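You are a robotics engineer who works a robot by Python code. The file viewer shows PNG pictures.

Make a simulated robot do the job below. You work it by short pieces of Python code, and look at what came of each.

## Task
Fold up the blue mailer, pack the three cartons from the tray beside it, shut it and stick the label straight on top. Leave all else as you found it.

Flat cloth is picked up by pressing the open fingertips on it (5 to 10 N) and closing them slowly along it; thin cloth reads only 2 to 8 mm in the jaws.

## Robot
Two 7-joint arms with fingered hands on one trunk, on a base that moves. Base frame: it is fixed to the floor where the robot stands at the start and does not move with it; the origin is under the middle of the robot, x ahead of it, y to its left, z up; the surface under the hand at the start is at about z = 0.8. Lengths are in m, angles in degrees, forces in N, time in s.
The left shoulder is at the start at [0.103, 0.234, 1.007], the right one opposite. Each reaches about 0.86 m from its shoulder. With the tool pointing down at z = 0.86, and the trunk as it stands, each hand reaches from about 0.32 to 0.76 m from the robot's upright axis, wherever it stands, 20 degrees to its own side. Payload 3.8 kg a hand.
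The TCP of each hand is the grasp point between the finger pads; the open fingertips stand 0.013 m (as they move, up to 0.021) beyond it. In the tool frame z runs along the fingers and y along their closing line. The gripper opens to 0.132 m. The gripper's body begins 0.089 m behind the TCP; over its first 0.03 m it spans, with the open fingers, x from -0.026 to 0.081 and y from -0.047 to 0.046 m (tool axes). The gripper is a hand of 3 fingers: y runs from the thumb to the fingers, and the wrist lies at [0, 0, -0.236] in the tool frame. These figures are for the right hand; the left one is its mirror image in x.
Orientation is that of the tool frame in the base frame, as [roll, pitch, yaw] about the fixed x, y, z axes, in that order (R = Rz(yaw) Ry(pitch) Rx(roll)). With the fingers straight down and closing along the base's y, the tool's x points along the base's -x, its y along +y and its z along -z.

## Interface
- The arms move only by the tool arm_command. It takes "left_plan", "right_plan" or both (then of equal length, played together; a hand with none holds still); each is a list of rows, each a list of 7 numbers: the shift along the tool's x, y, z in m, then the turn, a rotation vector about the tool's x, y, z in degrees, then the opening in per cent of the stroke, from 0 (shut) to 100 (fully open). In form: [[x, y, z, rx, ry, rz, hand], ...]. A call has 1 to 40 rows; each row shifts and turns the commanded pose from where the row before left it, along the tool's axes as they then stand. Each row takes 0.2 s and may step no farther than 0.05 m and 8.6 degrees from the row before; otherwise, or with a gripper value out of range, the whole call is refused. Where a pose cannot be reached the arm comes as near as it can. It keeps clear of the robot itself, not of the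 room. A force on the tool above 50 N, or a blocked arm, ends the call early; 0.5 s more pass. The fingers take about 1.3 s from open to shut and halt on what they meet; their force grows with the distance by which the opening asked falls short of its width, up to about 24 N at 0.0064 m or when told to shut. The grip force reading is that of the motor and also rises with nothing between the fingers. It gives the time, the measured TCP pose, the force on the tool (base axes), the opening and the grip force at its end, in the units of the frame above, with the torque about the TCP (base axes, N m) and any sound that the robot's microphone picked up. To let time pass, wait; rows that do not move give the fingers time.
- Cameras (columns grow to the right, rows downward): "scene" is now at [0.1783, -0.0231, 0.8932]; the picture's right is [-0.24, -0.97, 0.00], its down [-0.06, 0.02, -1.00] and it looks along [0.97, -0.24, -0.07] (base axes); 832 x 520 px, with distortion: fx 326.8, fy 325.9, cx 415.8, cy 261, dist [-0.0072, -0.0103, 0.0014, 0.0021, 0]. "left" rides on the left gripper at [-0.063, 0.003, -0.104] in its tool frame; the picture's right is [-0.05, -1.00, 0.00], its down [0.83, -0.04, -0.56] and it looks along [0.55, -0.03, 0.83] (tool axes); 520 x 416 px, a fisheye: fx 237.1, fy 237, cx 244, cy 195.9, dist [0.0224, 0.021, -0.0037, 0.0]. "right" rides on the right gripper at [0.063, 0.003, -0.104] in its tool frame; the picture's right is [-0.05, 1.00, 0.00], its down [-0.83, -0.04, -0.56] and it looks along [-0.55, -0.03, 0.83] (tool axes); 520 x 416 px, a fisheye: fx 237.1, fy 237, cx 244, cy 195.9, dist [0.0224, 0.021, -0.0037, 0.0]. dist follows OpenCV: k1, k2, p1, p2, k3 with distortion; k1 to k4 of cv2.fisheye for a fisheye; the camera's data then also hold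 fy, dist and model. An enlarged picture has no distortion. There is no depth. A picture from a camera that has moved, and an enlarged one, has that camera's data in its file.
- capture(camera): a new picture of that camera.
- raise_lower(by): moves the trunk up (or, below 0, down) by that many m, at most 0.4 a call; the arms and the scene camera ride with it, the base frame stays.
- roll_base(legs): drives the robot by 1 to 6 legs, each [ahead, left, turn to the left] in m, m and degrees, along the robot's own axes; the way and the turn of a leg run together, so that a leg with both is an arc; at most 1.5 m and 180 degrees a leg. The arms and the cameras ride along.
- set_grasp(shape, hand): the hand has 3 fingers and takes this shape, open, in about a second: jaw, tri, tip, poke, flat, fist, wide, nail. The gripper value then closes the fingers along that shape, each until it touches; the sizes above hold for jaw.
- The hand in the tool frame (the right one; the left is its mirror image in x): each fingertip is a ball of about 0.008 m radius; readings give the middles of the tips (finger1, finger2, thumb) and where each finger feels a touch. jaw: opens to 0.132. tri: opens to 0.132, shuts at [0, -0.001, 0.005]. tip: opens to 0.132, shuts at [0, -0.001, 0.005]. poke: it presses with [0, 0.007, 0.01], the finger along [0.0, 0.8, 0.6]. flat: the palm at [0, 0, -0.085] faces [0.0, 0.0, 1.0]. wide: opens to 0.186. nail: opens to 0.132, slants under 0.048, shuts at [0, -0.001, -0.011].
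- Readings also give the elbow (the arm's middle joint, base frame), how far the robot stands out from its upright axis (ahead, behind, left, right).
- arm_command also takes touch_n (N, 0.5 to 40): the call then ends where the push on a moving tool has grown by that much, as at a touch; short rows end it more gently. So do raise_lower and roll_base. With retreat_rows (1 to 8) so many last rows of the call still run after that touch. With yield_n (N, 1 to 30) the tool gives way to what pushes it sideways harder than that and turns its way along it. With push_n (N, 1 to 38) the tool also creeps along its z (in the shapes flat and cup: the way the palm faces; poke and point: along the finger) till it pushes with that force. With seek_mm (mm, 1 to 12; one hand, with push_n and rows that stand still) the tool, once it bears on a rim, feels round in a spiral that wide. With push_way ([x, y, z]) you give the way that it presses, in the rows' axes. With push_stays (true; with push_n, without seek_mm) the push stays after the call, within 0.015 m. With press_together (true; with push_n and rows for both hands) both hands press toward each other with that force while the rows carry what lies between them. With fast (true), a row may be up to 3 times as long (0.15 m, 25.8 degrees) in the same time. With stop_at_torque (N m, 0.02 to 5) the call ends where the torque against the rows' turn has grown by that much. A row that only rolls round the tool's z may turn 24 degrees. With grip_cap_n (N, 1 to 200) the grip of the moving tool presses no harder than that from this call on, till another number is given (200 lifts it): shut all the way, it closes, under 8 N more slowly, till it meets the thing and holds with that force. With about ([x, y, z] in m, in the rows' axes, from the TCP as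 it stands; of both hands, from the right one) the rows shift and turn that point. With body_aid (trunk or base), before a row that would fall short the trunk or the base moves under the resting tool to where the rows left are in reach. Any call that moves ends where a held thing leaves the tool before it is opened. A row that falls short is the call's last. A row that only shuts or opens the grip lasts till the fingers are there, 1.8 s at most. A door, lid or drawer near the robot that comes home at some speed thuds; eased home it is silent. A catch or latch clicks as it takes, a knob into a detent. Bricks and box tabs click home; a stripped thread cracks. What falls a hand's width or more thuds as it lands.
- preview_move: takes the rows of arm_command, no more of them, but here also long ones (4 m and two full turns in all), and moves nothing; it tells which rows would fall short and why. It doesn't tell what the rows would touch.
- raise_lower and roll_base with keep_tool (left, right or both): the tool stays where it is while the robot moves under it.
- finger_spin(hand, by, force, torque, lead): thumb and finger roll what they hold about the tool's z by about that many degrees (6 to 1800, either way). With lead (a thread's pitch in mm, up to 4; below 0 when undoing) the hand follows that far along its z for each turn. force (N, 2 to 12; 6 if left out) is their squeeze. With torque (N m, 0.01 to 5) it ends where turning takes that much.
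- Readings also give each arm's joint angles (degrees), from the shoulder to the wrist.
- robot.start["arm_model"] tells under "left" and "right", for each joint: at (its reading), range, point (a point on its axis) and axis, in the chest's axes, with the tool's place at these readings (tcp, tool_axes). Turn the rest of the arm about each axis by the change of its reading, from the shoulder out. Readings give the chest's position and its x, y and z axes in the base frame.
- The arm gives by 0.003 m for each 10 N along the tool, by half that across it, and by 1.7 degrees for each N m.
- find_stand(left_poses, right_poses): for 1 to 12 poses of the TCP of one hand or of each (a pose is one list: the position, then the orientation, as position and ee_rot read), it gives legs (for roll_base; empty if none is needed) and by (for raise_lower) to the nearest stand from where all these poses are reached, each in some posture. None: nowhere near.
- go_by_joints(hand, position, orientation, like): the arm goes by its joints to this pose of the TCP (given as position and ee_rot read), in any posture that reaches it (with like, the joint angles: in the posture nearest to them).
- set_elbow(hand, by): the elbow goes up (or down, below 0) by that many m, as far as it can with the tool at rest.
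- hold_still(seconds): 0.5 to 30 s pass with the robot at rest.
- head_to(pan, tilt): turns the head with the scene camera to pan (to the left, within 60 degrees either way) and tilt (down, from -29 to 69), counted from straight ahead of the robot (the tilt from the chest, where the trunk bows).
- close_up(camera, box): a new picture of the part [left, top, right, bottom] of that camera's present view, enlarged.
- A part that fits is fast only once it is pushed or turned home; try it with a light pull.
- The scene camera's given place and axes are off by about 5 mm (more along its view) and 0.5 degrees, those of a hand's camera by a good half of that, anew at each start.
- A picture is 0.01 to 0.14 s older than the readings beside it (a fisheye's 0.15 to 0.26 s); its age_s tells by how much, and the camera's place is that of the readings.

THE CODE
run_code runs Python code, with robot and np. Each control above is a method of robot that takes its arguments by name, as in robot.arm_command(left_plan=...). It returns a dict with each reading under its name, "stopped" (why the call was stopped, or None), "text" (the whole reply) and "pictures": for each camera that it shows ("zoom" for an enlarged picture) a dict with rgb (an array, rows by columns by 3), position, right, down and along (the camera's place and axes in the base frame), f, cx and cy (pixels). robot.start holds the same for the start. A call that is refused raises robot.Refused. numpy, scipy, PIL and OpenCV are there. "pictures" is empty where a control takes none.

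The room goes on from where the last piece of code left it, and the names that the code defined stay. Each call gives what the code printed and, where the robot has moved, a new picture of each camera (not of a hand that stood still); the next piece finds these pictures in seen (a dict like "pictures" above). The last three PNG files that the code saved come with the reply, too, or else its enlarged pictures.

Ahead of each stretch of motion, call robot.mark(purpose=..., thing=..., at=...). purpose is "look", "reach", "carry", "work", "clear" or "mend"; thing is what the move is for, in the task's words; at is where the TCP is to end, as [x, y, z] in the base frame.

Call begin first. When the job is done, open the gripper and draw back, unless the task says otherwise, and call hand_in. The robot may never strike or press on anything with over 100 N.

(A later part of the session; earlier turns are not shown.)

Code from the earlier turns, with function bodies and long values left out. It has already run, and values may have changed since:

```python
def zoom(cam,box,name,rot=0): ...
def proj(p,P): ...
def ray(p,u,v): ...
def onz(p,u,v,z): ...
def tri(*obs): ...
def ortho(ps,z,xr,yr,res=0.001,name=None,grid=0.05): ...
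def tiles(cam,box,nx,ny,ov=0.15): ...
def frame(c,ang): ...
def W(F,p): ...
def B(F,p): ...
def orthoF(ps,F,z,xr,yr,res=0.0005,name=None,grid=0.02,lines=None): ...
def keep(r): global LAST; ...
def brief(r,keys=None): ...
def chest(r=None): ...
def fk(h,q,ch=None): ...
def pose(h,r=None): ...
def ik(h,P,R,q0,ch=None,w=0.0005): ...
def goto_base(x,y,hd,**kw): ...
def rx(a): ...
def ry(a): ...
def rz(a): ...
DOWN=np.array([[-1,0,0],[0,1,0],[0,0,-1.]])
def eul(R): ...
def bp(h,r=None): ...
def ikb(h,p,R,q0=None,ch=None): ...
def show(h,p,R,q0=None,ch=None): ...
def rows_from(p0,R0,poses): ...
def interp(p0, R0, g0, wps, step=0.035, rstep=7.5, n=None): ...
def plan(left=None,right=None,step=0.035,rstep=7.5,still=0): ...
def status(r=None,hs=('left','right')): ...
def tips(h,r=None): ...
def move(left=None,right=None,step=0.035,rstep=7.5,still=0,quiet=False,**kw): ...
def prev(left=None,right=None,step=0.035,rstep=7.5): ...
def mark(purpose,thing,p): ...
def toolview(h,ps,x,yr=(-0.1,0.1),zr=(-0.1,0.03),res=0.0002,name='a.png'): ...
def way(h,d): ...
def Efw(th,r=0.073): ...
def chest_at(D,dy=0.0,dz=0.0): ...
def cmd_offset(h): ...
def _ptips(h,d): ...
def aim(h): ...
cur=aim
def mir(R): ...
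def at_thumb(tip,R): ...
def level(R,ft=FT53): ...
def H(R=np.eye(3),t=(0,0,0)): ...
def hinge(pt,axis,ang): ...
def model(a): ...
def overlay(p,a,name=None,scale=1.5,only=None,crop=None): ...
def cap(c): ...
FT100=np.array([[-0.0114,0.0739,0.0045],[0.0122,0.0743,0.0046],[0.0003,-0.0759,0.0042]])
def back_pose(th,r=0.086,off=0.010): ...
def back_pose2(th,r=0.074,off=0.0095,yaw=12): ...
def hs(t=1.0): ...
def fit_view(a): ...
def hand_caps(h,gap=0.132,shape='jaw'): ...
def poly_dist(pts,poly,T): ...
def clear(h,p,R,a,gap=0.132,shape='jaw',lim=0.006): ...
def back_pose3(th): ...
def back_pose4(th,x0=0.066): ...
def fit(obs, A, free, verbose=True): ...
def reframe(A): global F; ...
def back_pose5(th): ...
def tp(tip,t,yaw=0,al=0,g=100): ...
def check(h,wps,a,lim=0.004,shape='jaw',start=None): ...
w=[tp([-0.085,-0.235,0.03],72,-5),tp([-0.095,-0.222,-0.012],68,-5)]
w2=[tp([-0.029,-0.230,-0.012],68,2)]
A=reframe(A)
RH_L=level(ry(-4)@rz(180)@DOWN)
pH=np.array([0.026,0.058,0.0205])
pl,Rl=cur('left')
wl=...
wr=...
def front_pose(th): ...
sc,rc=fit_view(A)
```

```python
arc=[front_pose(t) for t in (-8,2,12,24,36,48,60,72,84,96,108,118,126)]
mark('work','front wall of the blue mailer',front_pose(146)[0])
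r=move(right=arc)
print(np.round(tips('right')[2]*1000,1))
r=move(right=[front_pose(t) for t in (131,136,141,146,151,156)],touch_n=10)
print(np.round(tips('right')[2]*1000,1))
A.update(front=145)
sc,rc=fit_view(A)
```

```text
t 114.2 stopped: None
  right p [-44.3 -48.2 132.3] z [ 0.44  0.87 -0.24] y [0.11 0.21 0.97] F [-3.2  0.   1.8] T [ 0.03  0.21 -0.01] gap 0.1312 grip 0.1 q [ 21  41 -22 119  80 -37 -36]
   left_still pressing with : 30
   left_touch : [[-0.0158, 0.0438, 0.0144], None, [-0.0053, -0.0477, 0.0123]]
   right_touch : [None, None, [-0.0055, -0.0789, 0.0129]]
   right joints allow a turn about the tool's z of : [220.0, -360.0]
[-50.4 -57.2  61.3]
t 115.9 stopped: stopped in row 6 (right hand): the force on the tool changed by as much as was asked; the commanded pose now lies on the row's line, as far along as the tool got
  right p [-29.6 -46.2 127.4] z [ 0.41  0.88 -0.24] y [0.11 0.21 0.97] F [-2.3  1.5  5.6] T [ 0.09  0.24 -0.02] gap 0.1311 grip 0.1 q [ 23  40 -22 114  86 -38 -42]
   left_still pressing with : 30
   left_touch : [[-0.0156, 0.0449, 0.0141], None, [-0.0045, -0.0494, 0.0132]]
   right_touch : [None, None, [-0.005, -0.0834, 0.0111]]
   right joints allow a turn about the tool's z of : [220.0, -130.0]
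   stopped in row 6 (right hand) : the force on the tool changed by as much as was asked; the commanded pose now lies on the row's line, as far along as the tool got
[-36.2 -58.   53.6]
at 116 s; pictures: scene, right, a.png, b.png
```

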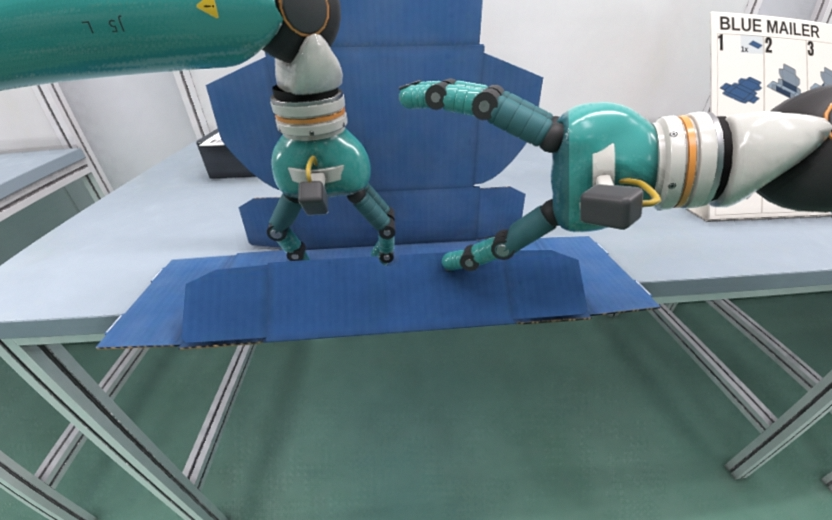

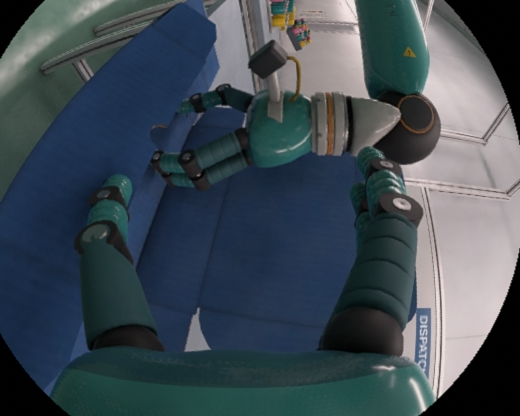

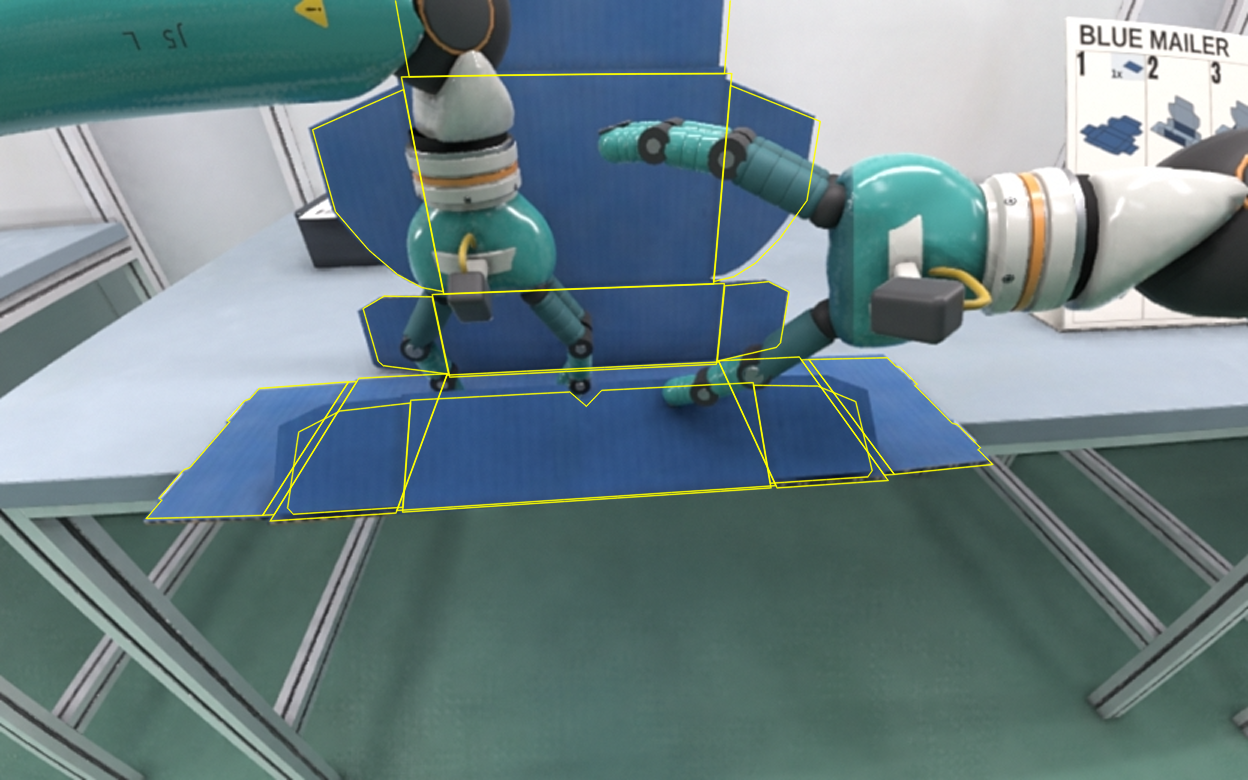

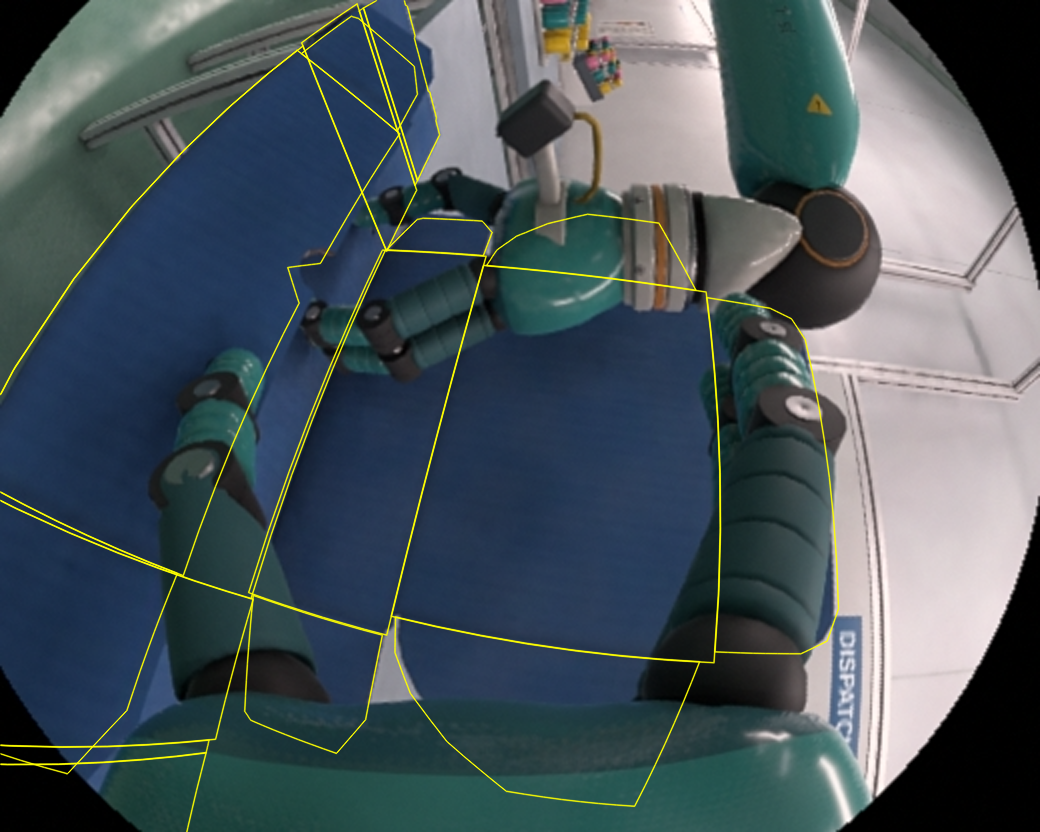

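```python
def fp(th,r,y,yaw,t=76):
    a=np.radians(th); return tp([-0.076-r*np.cos(a)-0.0095*np.sin(a),y,0.0015+r*np.sin(a)-0.0095*np.cos(a)],t,yaw)
w=[fp(125,0.06,-0.062,-25),fp(108,0.06,-0.066,-25),fp(91,0.058,-0.072,-25),fp(74,0.054,-0.09,-25),tp([-0.112,-0.14,0.032],76,-25),tp([-0.102,-0.176,0.024],76,-22)]
check('right',w[3:],dict(A,front=77),start=w[3][:2])
mark('reach','right front ear of the blue mailer',w[-1][0])
r=move(right=w)
A.update(front=78)
sc,rc=fit_view(A)
```

```text
0 [-0.094 -0.077  0.125] {'thumb3-front': 2}
t 118.6 stopped: None
  right p [ -98.1 -161.2   98.5] z [ 0.37  0.9  -0.24] y [0.09 0.22 0.97] F [ 0.   0.2 -0.1] T [-0.01  0.   -0.02] gap 0.1309 grip 0.1 q [  4  48  -7 115 112 -48 -69]
   left_still pressing with : 30
   left_touch : [[-0.016, 0.0441, 0.0144], None, [-0.0044, -0.0495, 0.0129]]
   right joints allow a turn about the tool's z of : [280.0, -100.0]
at 119 s; pictures: scene, right, a.png, b.png
```

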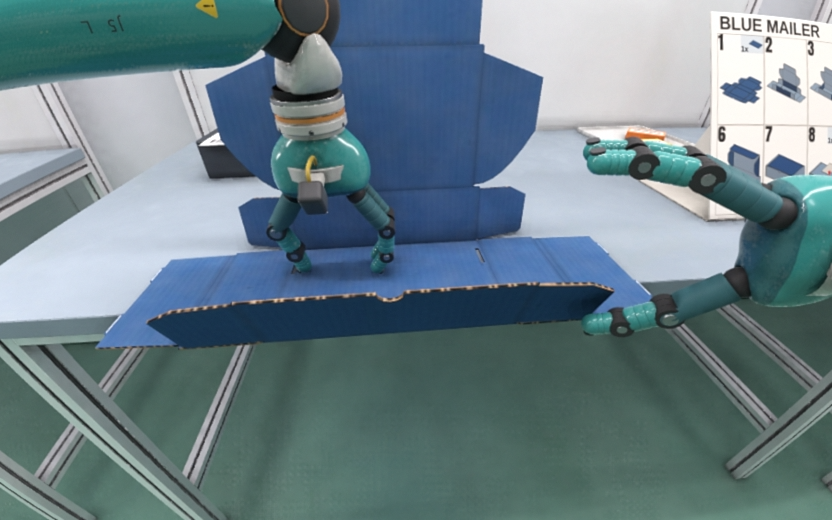

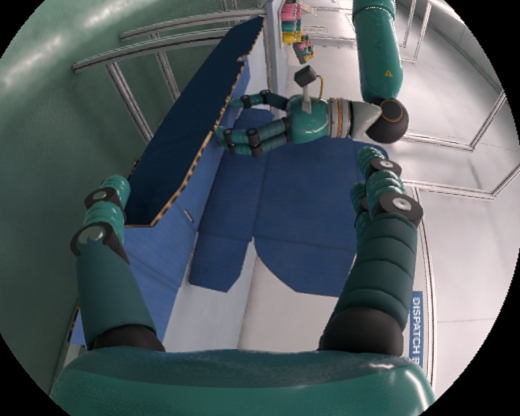

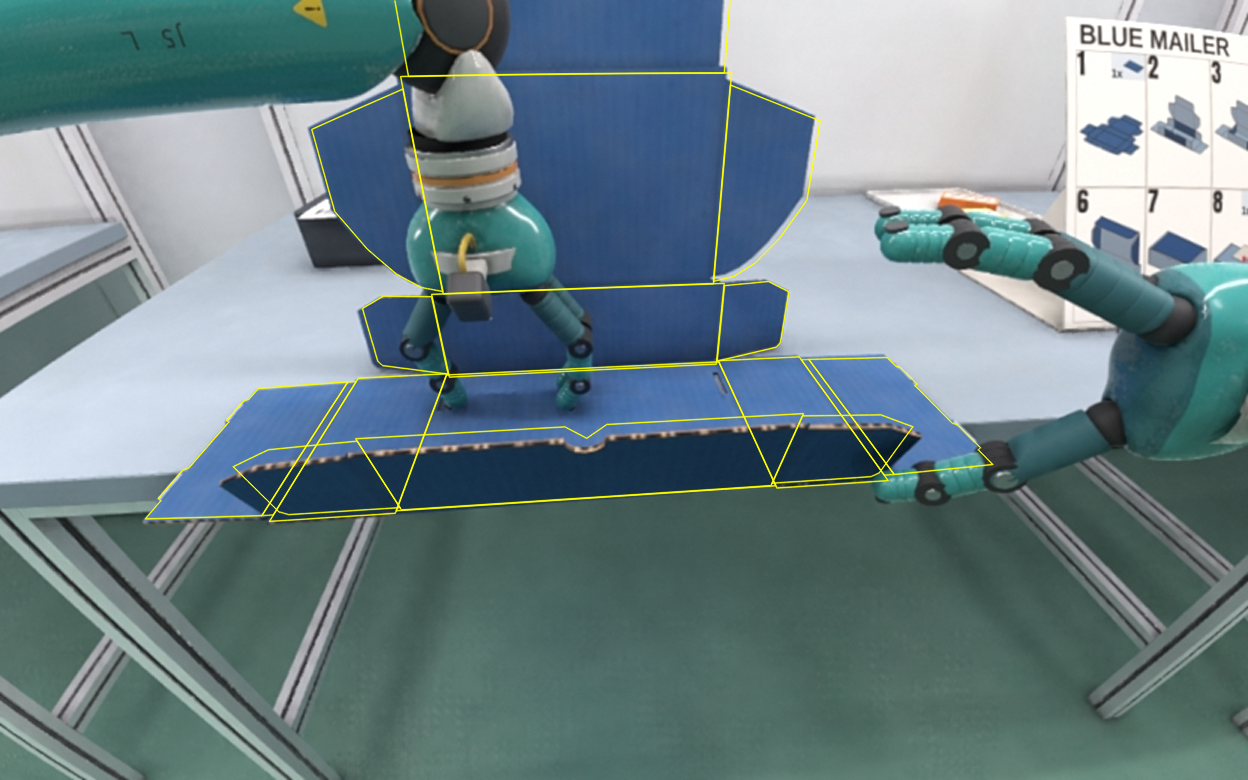

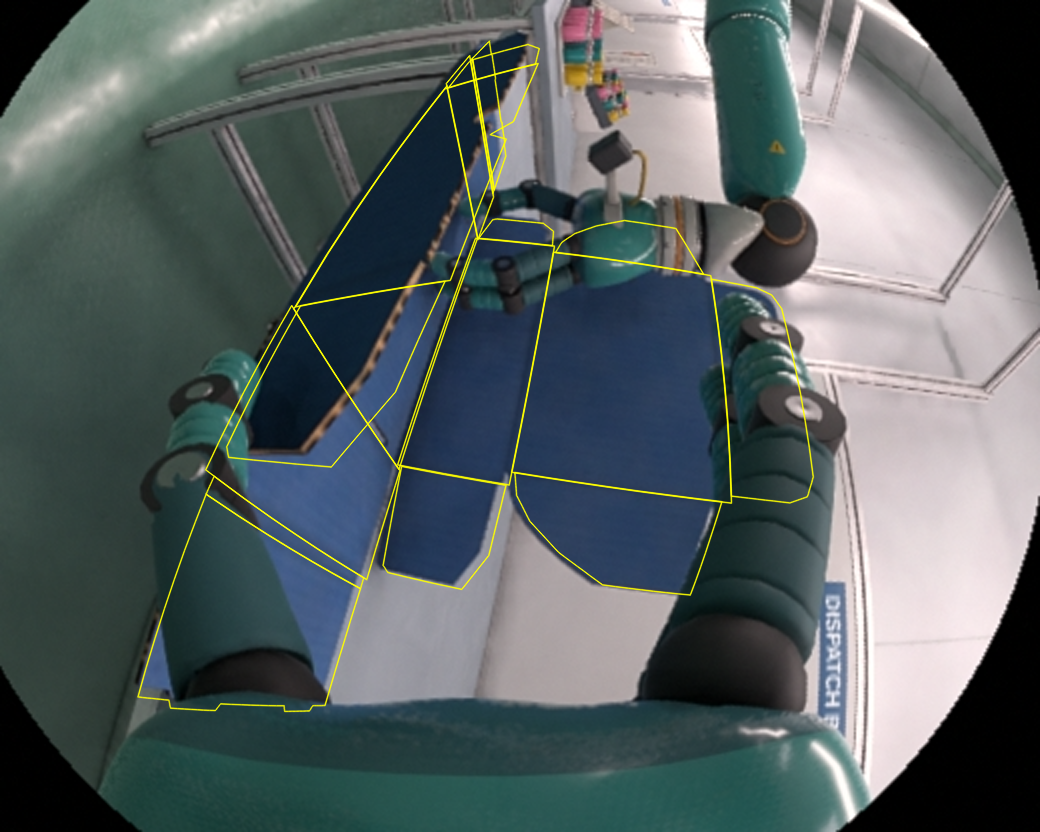

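```python
A.update(front=72,flapR=3,earBL=-22,earBR=-22)
RW_L=level(ry(-2)@rz(180-5)@DOWN,FT100)
pW=np.array([0.024,-0.067,0.015])
pl,Rl=cur('left')
wl=[(pl+[0,0,0.03],None,60),([0.024,-0.03,0.034],RW_L,90),(pW+[0,0,0.006],RW_L,100)]
wr=[tp([-0.11,-0.235,0.02],76,-14),tp([-0.10,-0.275,-0.018],78,-6),tp([-0.055,-0.268,-0.024],80,-4)]
check('left',wl,A); check('right',wr,A); prev(wl,wr)
def pre_pose(b):
    d=0.064; off=np.interp(b,[0,30,60],[0.014,0.011,0.0095]); a=np.radians(b)
    return tp([-0.052,-0.199-d*np.cos(a)-off*np.sin(a),0.0015+d*np.sin(a)-off*np.cos(a)],np.interp(b,[0,120],[80,72]),-4)
for b in (0,20,45,90,120):
    p,R,_=pre_pose(b); print(b,clear('right',p,R,dict(A,innerR=b),lim=0.004),clear('left',pW,RW_L,dict(A,innerR=b),lim=0.008))
```

```text
0 [0.027 0.058 0.017] {'fing3-floor': 2, 'thumb3-floor': 1}
6 rows; every row is in reach
left fingertips at the last pose, as now bent (base frame): [[0.406, -0.299, 0.816], [0.429, -0.295, 0.817], [0.406, -0.212, 0.817]]
right fingertips at the last pose, as now bent (base frame): [[0.364, -0.444, 0.923], [0.388, -0.44, 0.923], [0.38, -0.469, 0.776]]
0 {'thumb2-innerR': -5, 'thumb3-innerR': -4} {'fing3-sideR': -1, 'fing3-table': 3, 'thumb3-floor': -1, 'thumb3-table': 2}
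20 {'thumb2-innerR': 0, 'thumb3-innerR': -1} {'fing3-sideR': -1, 'fing3-table': 3, 'thumb3-floor': -1, 'thumb3-table': 2}
45 {'thumb3-innerR': -1} {'fing3-sideR': -1, 'fing3-table': 3, 'thumb3-floor': -1, 'thumb3-table': 2}
90 {'thumb3-innerR': -3} {'fing3-sideR': -1, 'fing3-table': 3, 'thumb3-floor': -1, 'thumb3-table': 2}
120 {'thumb3-innerR': -4} {'fing3-sideR': -1, 'fing3-table': 3, 'thumb3-floor': -1, 'thumb3-table': 2}
at 119 s; pictures: scene
```

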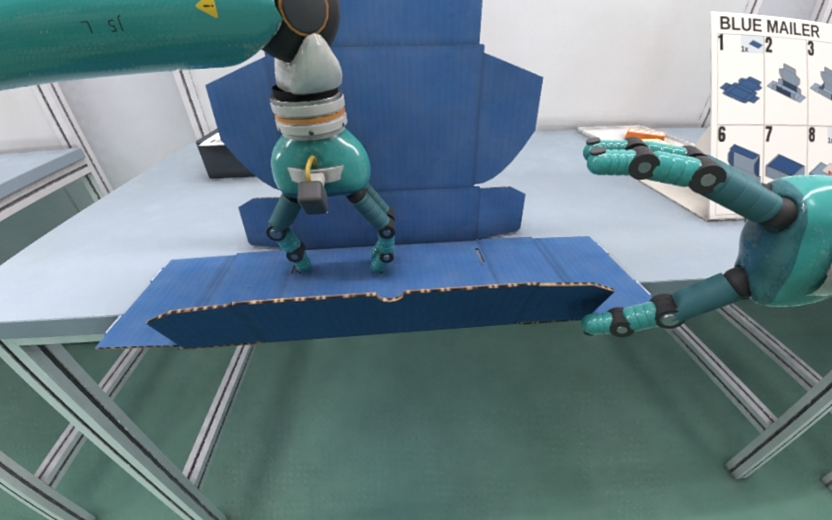

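```python
mark('reach','right inner wall of the blue mailer',wr[-1][0])
r=move(wl,wr)
mark('work','right side wall of the blue mailer',pW)
r=move(left=[(pW+[0,0,-0.002],None,None)],step=0.004,still=3,push_n=30,push_stays=True,push_way=way('left',[0,0,-1]))
print(np.round(tips('left')*1000,1))
arc=[pre_pose(b) for b in (-4,6,17,29,42,55,68,81,94,106,116)]
mark('work','right inner wall of the blue mailer',arc[-1][0])
r=move(right=arc,still=2)
A.update(innerR=120)
sc,rc=fit_view(A)
```

```text
t 121.0 stopped: None
  left p [ 24.7 -66.8  20.4] z [ 0.03 -0.01 -1.  ] y [-0.09 -1.    0.01] F [ 0.1 -0.4 -0.3] T [ 0.    0.01 -0.01] gap 0.1322 grip 0.1 q [  83    9  -64   57 -114   86  147]
  right p [ -53.4 -259.6   50.7] z [ 0.07  0.98 -0.17] y [0.01 0.17 0.99] F [-0.1  0.4  0.2] T [ 0.03 -0.03  0.04] gap 0.1309 grip 0.0 q [ 24  45  -8  68 127 -88 -98]
   left joints allow a turn about the tool's z of : [320.0, -30.0]
   right joints allow a turn about the tool's z of : [290.0, -80.0]
t 122.5 stopped: None
  left p [ 26.8 -68.5  13.4] z [ 0.03 -0.01 -1.  ] y [-0.09 -1.    0.01] F [-1.3  4.  30.4] T [-0.03  0.22  0.01] gap 0.1313 grip 0.2 q [  83    8  -64   55 -114   85  145]
   left_mean force : [-2.35, 3.31, 31.89]
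   left_still pressing with : 30
   left_touch : [[-0.016, 0.0788, 0.0111], [0.011, 0.0744, 0.0125], [-0.002, -0.0809, 0.0108]]
   right_mean force : [-0.03, -0.07, 0.26]
   left joints allow a turn about the tool's z of : [320.0, -30.0]
[[   8.8 -141.2    8.9]
 [  32.6 -143.7    9.3]
 [  33.2    8.5   10. ]]
t 125.6 stopped: None
  right p [ -52.9 -161.7  135.9] z [ 0.07  0.95 -0.31] y [0.02 0.31 0.95] F [ 0.3 -2.1  0.5] T [-0.11  0.04 -0.01] gap 0.132 grip 0.0 q [ 26  50 -12  97 119 -70 -72]
   left_mean force : [-3.49, 4.01, 28.41]
   left_still pressing with : 30
   left_touch : [[-0.0137, 0.0793, 0.011], [0.0118, 0.0742, 0.0122], [-0.0018, -0.0779, 0.0096]]
   right_mean force : [0.28, -1.55, -0.23]
   right_touch : [None, None, [0.0008, -0.075, 0.0133]]
   right joints allow a turn about the tool's z of : [270.0, -100.0]
at 126 s; pictures: scene, right, left, a.png, b.png
```

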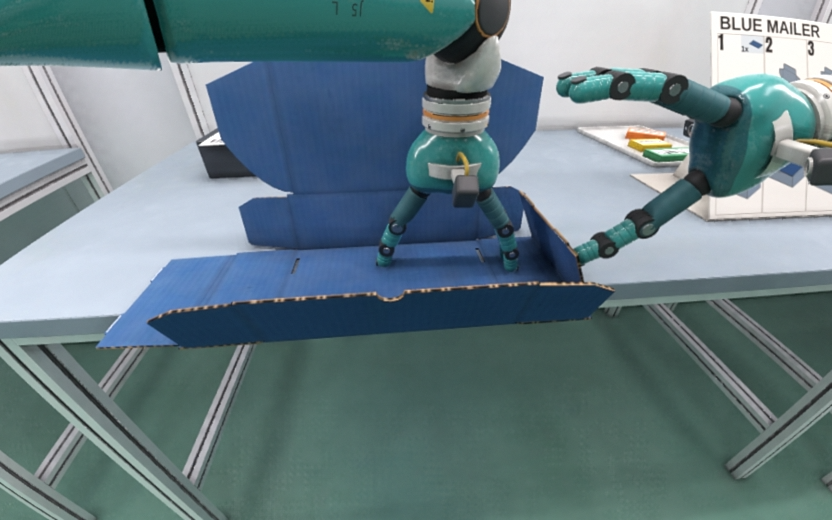

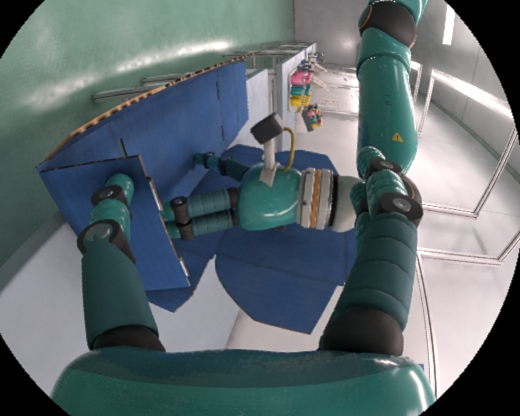

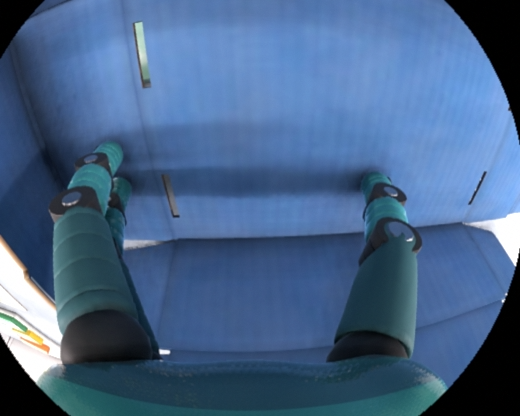

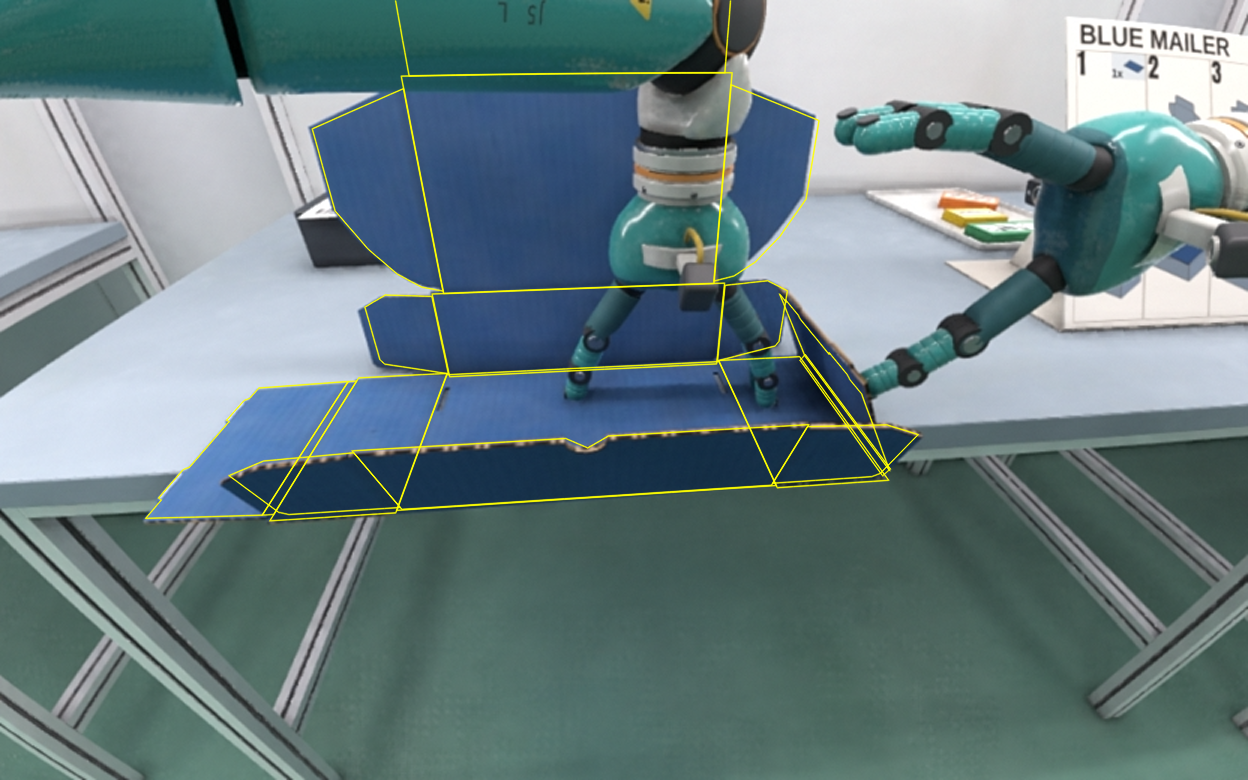

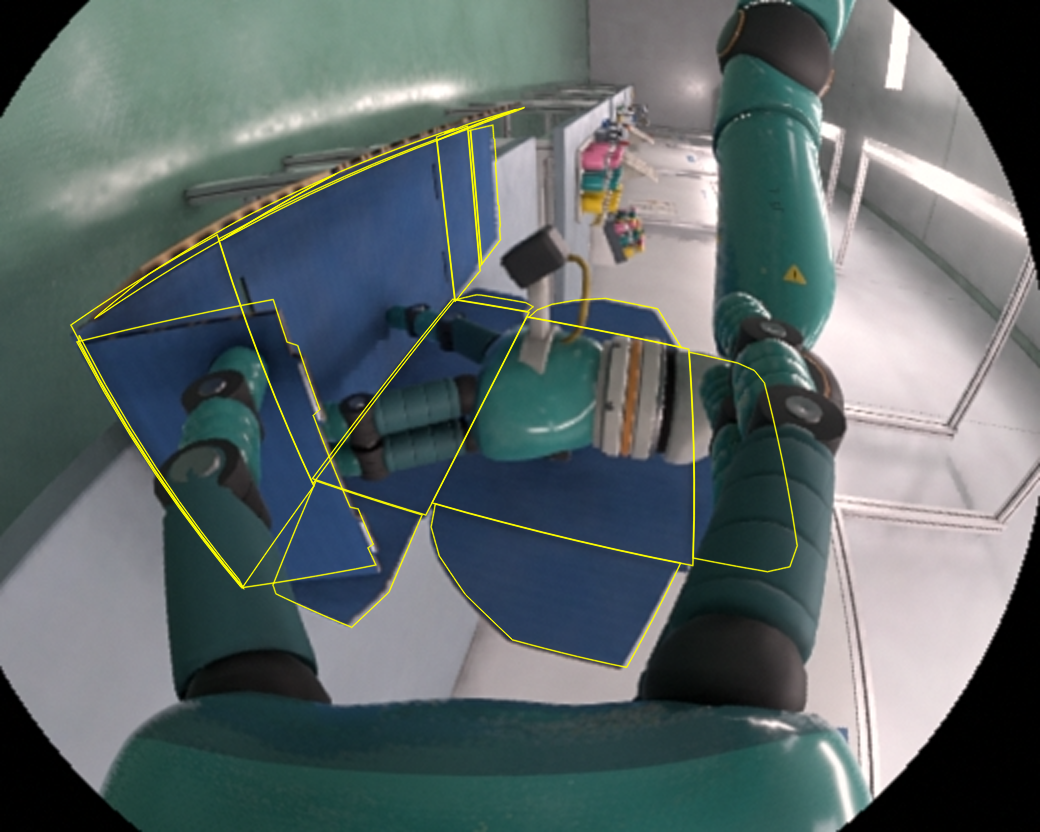

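```python
p=zoom('right',[20,135,90,205],'a.png')
p=zoom('left',[0,0,130,170],'b.png')
p=zoom('scene',[500,170,640,330],'c.png')
```

```text
at 126 s; pictures: a.png, b.png, c.png
```

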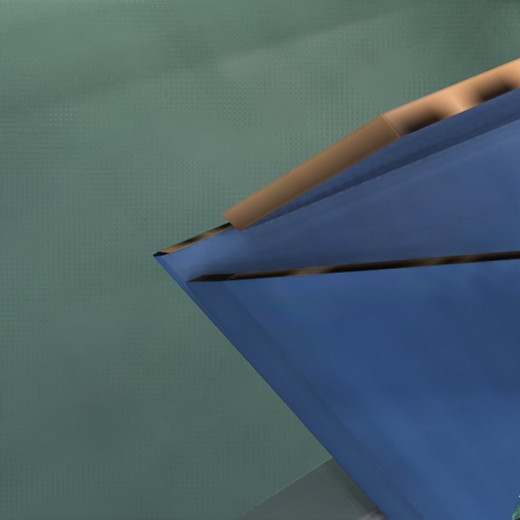

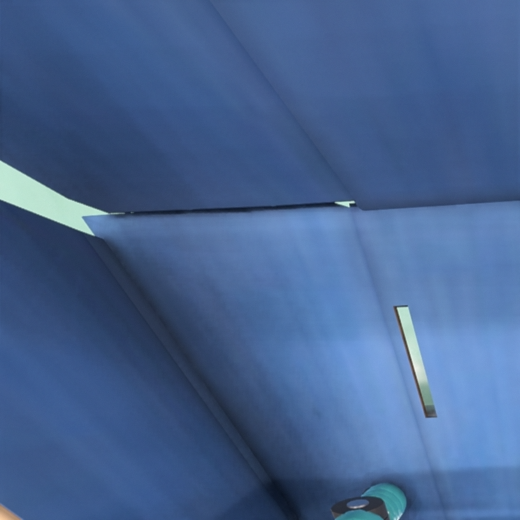

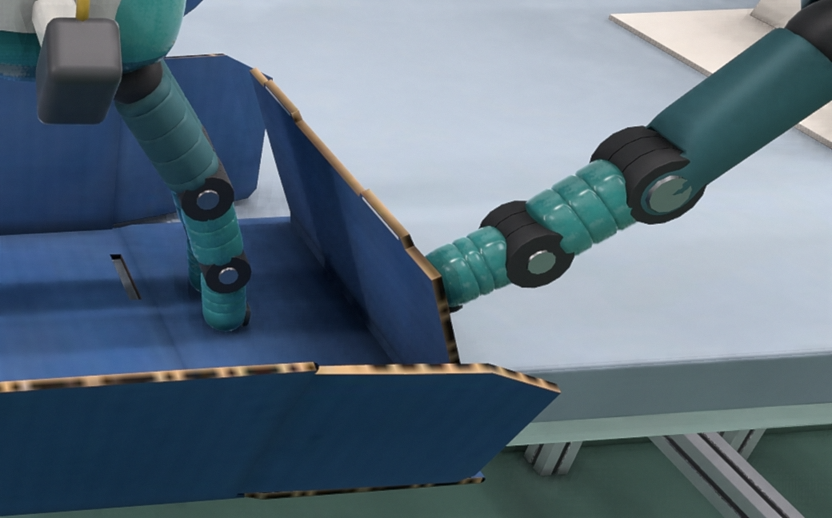

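```python
w=[pre_pose(b) for b in (100,82,64,48)]+[tp([-0.092,-0.245,0.040],68,-10),tp([-0.112,-0.205,0.03],64,-16),tp([-0.104,-0.176,0.024],62,-18)]
check('right',w[4:],dict(A,innerR=45),start=w[3][:2])
mark('reach','right front ear of the blue mailer',w[-1][0])
r=move(right=w)
pl,Rl=cur('left')
RH_L=level(ry(-4)@rz(180)@DOWN); pH=np.array([0.022,0.058,0.0205])
wl=[(pl+[0,0,0.03],None,95),([0.022,0.0,0.036],RH_L,65),(pH+[0,0,0.004],RH_L,53)]
mark('reach','blue mailer',pH)
r=move(left=wl)
mark('work','blue mailer',pH)
r=move(left=[(pH+[0,0,-0.003],None,None)],step=0.004,still=3,push_n=28,push_stays=True,push_way=way('left',[0,0,-1]))
A.update(innerR=45)
sc,rc=fit_view(A)
```

```text
0 [-0.063 -0.231  0.115] {'thumb2-innerR': 2, 'thumb3-innerR': -5}
   1 [-0.076 -0.226  0.113] {'thumb3-innerR': 0}
t 127.9 stopped: None
  right p [ -94.8 -144.4   93. ] z [ 0.28  0.84 -0.47] y [0.14 0.45 0.88] F [ 0.3  0.2 -1. ] T [-0.02  0.   -0.01] gap 0.132 grip 0.0 q [ 14  56 -15 118  98 -50 -51]
   left_still pressing with : 30
   left_touch : [[-0.0147, 0.0794, 0.011], [0.0108, 0.074, 0.013], [-0.0033, -0.0796, 0.0106]]
   right joints allow a turn about the tool's z of : [270.0, -120.0]
t 129.6 stopped: None
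  left p [22.  60.  24.6] z [ 0.07 -0.02 -1.  ] y [-0.   -1.    0.02] F [ 0.2  0.4 -0.1] T [ 0.01  0.03 -0.01] gap 0.0773 grip 0.1 q [  74   31  -62   83 -114   87  153]
   left joints allow a turn about the tool's z of : [330.0, -20.0]
t 131.2 stopped: None
  left p [24.  58.8 16.4] z [ 0.07 -0.01 -1.  ] y [ 0.   -1.    0.01] F [-2.3  3.7 29. ] T [ 0.26  0.29 -0.03] gap 0.066 grip 0.1 q [  74   30  -63   81 -114   87  152]
   left_mean force : [-2.56, 1.93, 28.78]
   left_still pressing with : 28
   left_touch : [[-0.016, 0.037, 0.0136], None, [-0.0054, -0.0479, 0.0134]]
   right_mean force : [-0.02, -0.2, -0.16]
   left joints allow a turn about the tool's z of : [330.0, -50.0]
at 131 s; pictures: scene, right, left, a.png, b.png
```

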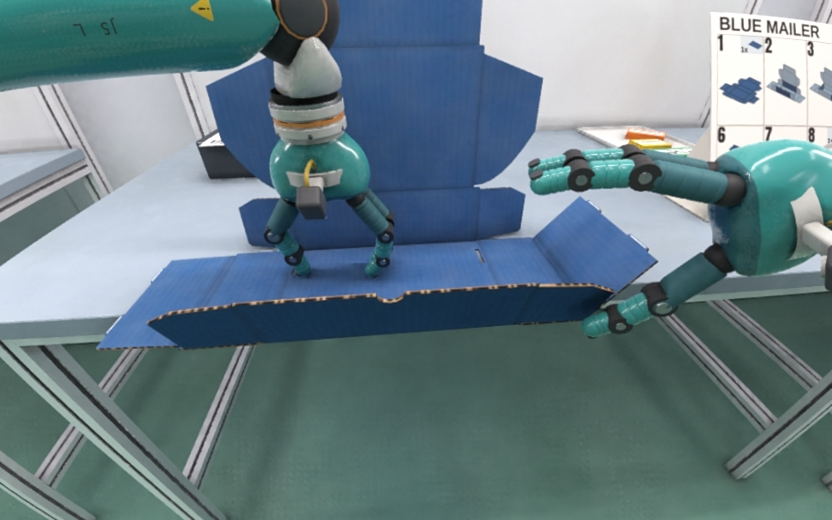

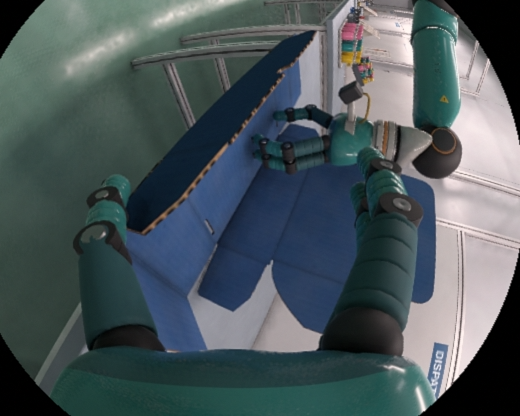

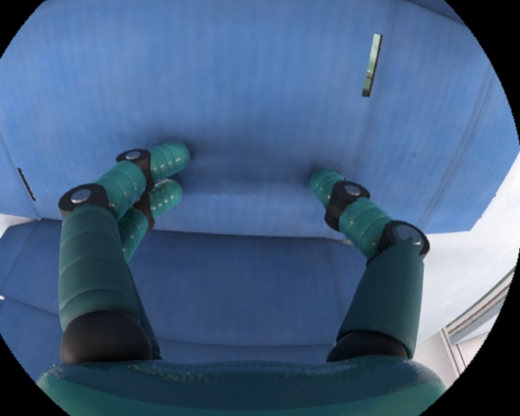

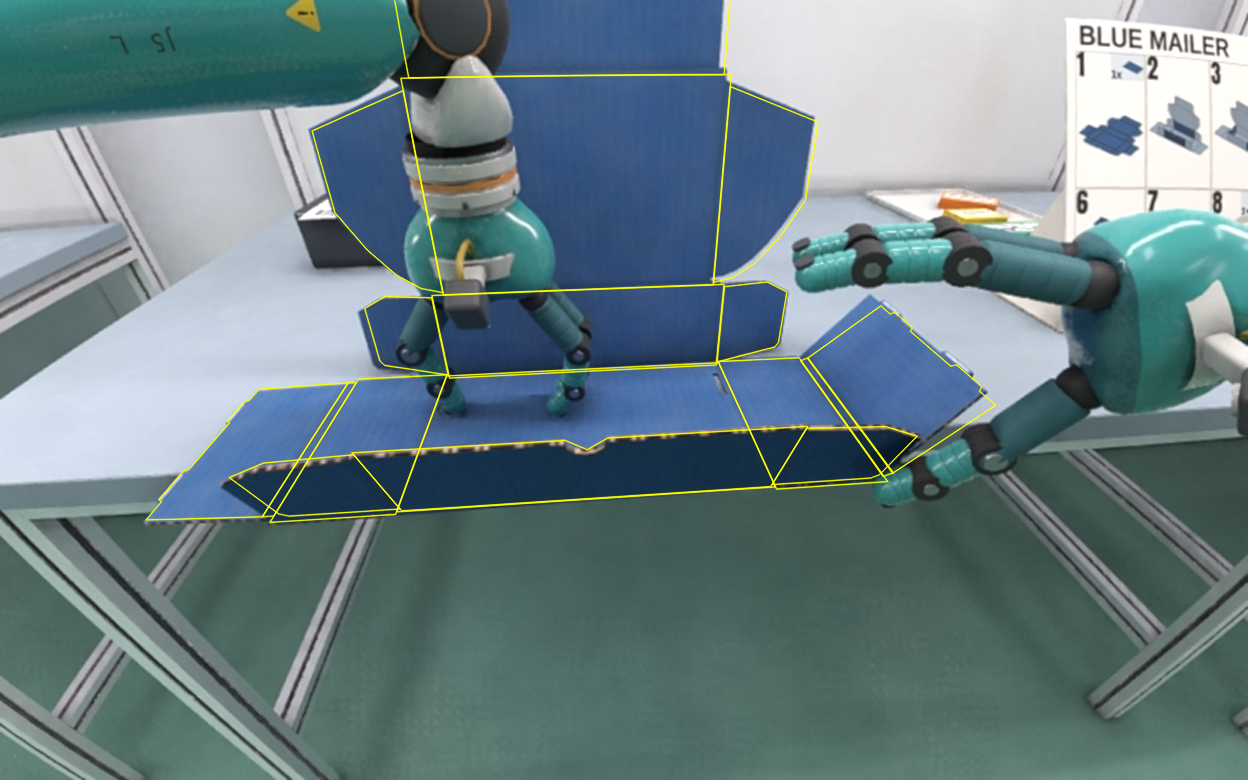

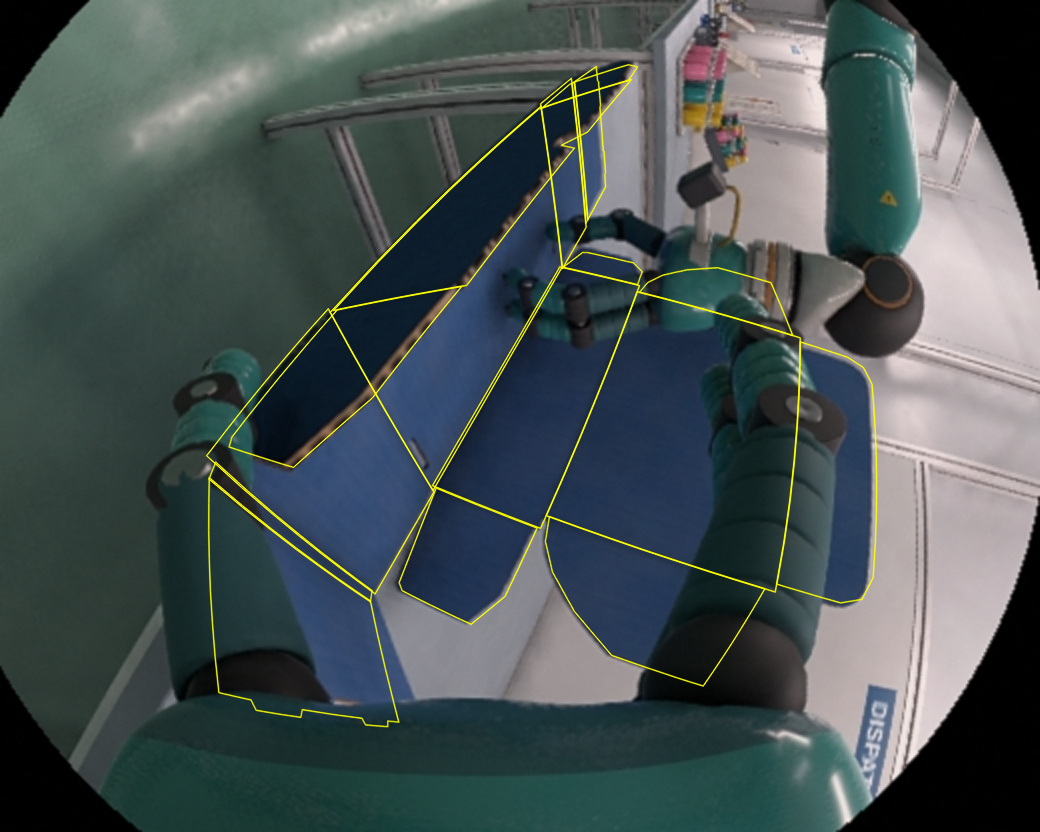

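```python
A.update(innerR=54)
def ear_pose(ph,s=-1,t=62,yaw=None,xh=0.080,z=0.024):
    # s=-1 front ear, +1 back ear (right side)
    a=np.radians(ph); r=0.057
    tip=[s*(xh-r*np.sin(a)+0.0095*np.cos(a)),-0.118-r*np.cos(a)-0.0095*np.sin(a),z]
    if yaw is None: yaw=s*np.interp(ph,[0,90,145],[16,8,0])
    return tp(tip,t,yaw)
for ph in (0,20,45,70,100,125,142):
    p,R,_=ear_pose(ph); print(ph,clear('right',p,R,dict(A,front=80,earFR=ph),lim=0.006))
arc=[ear_pose(ph) for ph in (0,12,25,38,51,64,77,90,103,116,126)]
mark('work','right front ear of the blue mailer',ear_pose(142)[0])
r=move(right=arc)
r=move(right=[ear_pose(ph) for ph in (131,136,141,145)],touch_n=5,still=1)
print(np.round(tips('right')[2]*1000,1))
A.update(earFR=142)
sc,rc=fit_view(A)
```

```text
0 {'thumb2-earFR': 1, 'thumb3-earFR': 0}
20 {'thumb2-earFR': 5, 'thumb3-earFR': 0}
45 {'thumb3-earFR': 0}
70 {'thumb3-earFR': -1}
100 {'thumb3-earFR': -1}
125 {'thumb3-earFR': -1}
142 {'thumb3-earFR': -1}
t 134.5 stopped: None
  right p [-26.9 -60.1  90.7] z [ 0.04  0.88 -0.47] y [0.02 0.47 0.88] F [ 0.2 -1.1  0.3] T [-0.06  0.02  0.03] gap 0.1314 grip 0.0 q [ 38  42 -27  96 101 -63 -60]
   left_still pressing with : 28
   left_touch : [[-0.0159, 0.0425, 0.0132], None, [-0.0047, -0.0295, 0.0115]]
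   right_touch : [None, None, [0.0044, -0.073, 0.0111]]
   right joints allow a turn about the tool's z of : [270.0, -110.0]
t 135.8 stopped: None
  right p [-40.5 -45.2  92.4] z [ 0.01  0.88 -0.47] y [-0.01  0.47  0.88] F [ 0.3 -0.7 -0.8] T [-0.06 -0.07  0.04] gap 0.1297 grip 0.0 q [ 39  41 -28  97 101 -64 -60]
   left_still pressing with : 28
   left_touch : [[-0.0155, 0.0429, 0.0134], None, [-0.0053, -0.0292, 0.0108]]
   right_touch : [None, None, [0.0062, -0.0746, 0.0093]]
   right joints allow a turn about the tool's z of : [270.0, -110.0]
[-40.5 -78.3  25. ]
at 136 s; pictures: scene, right, left, a.png, b.png
```

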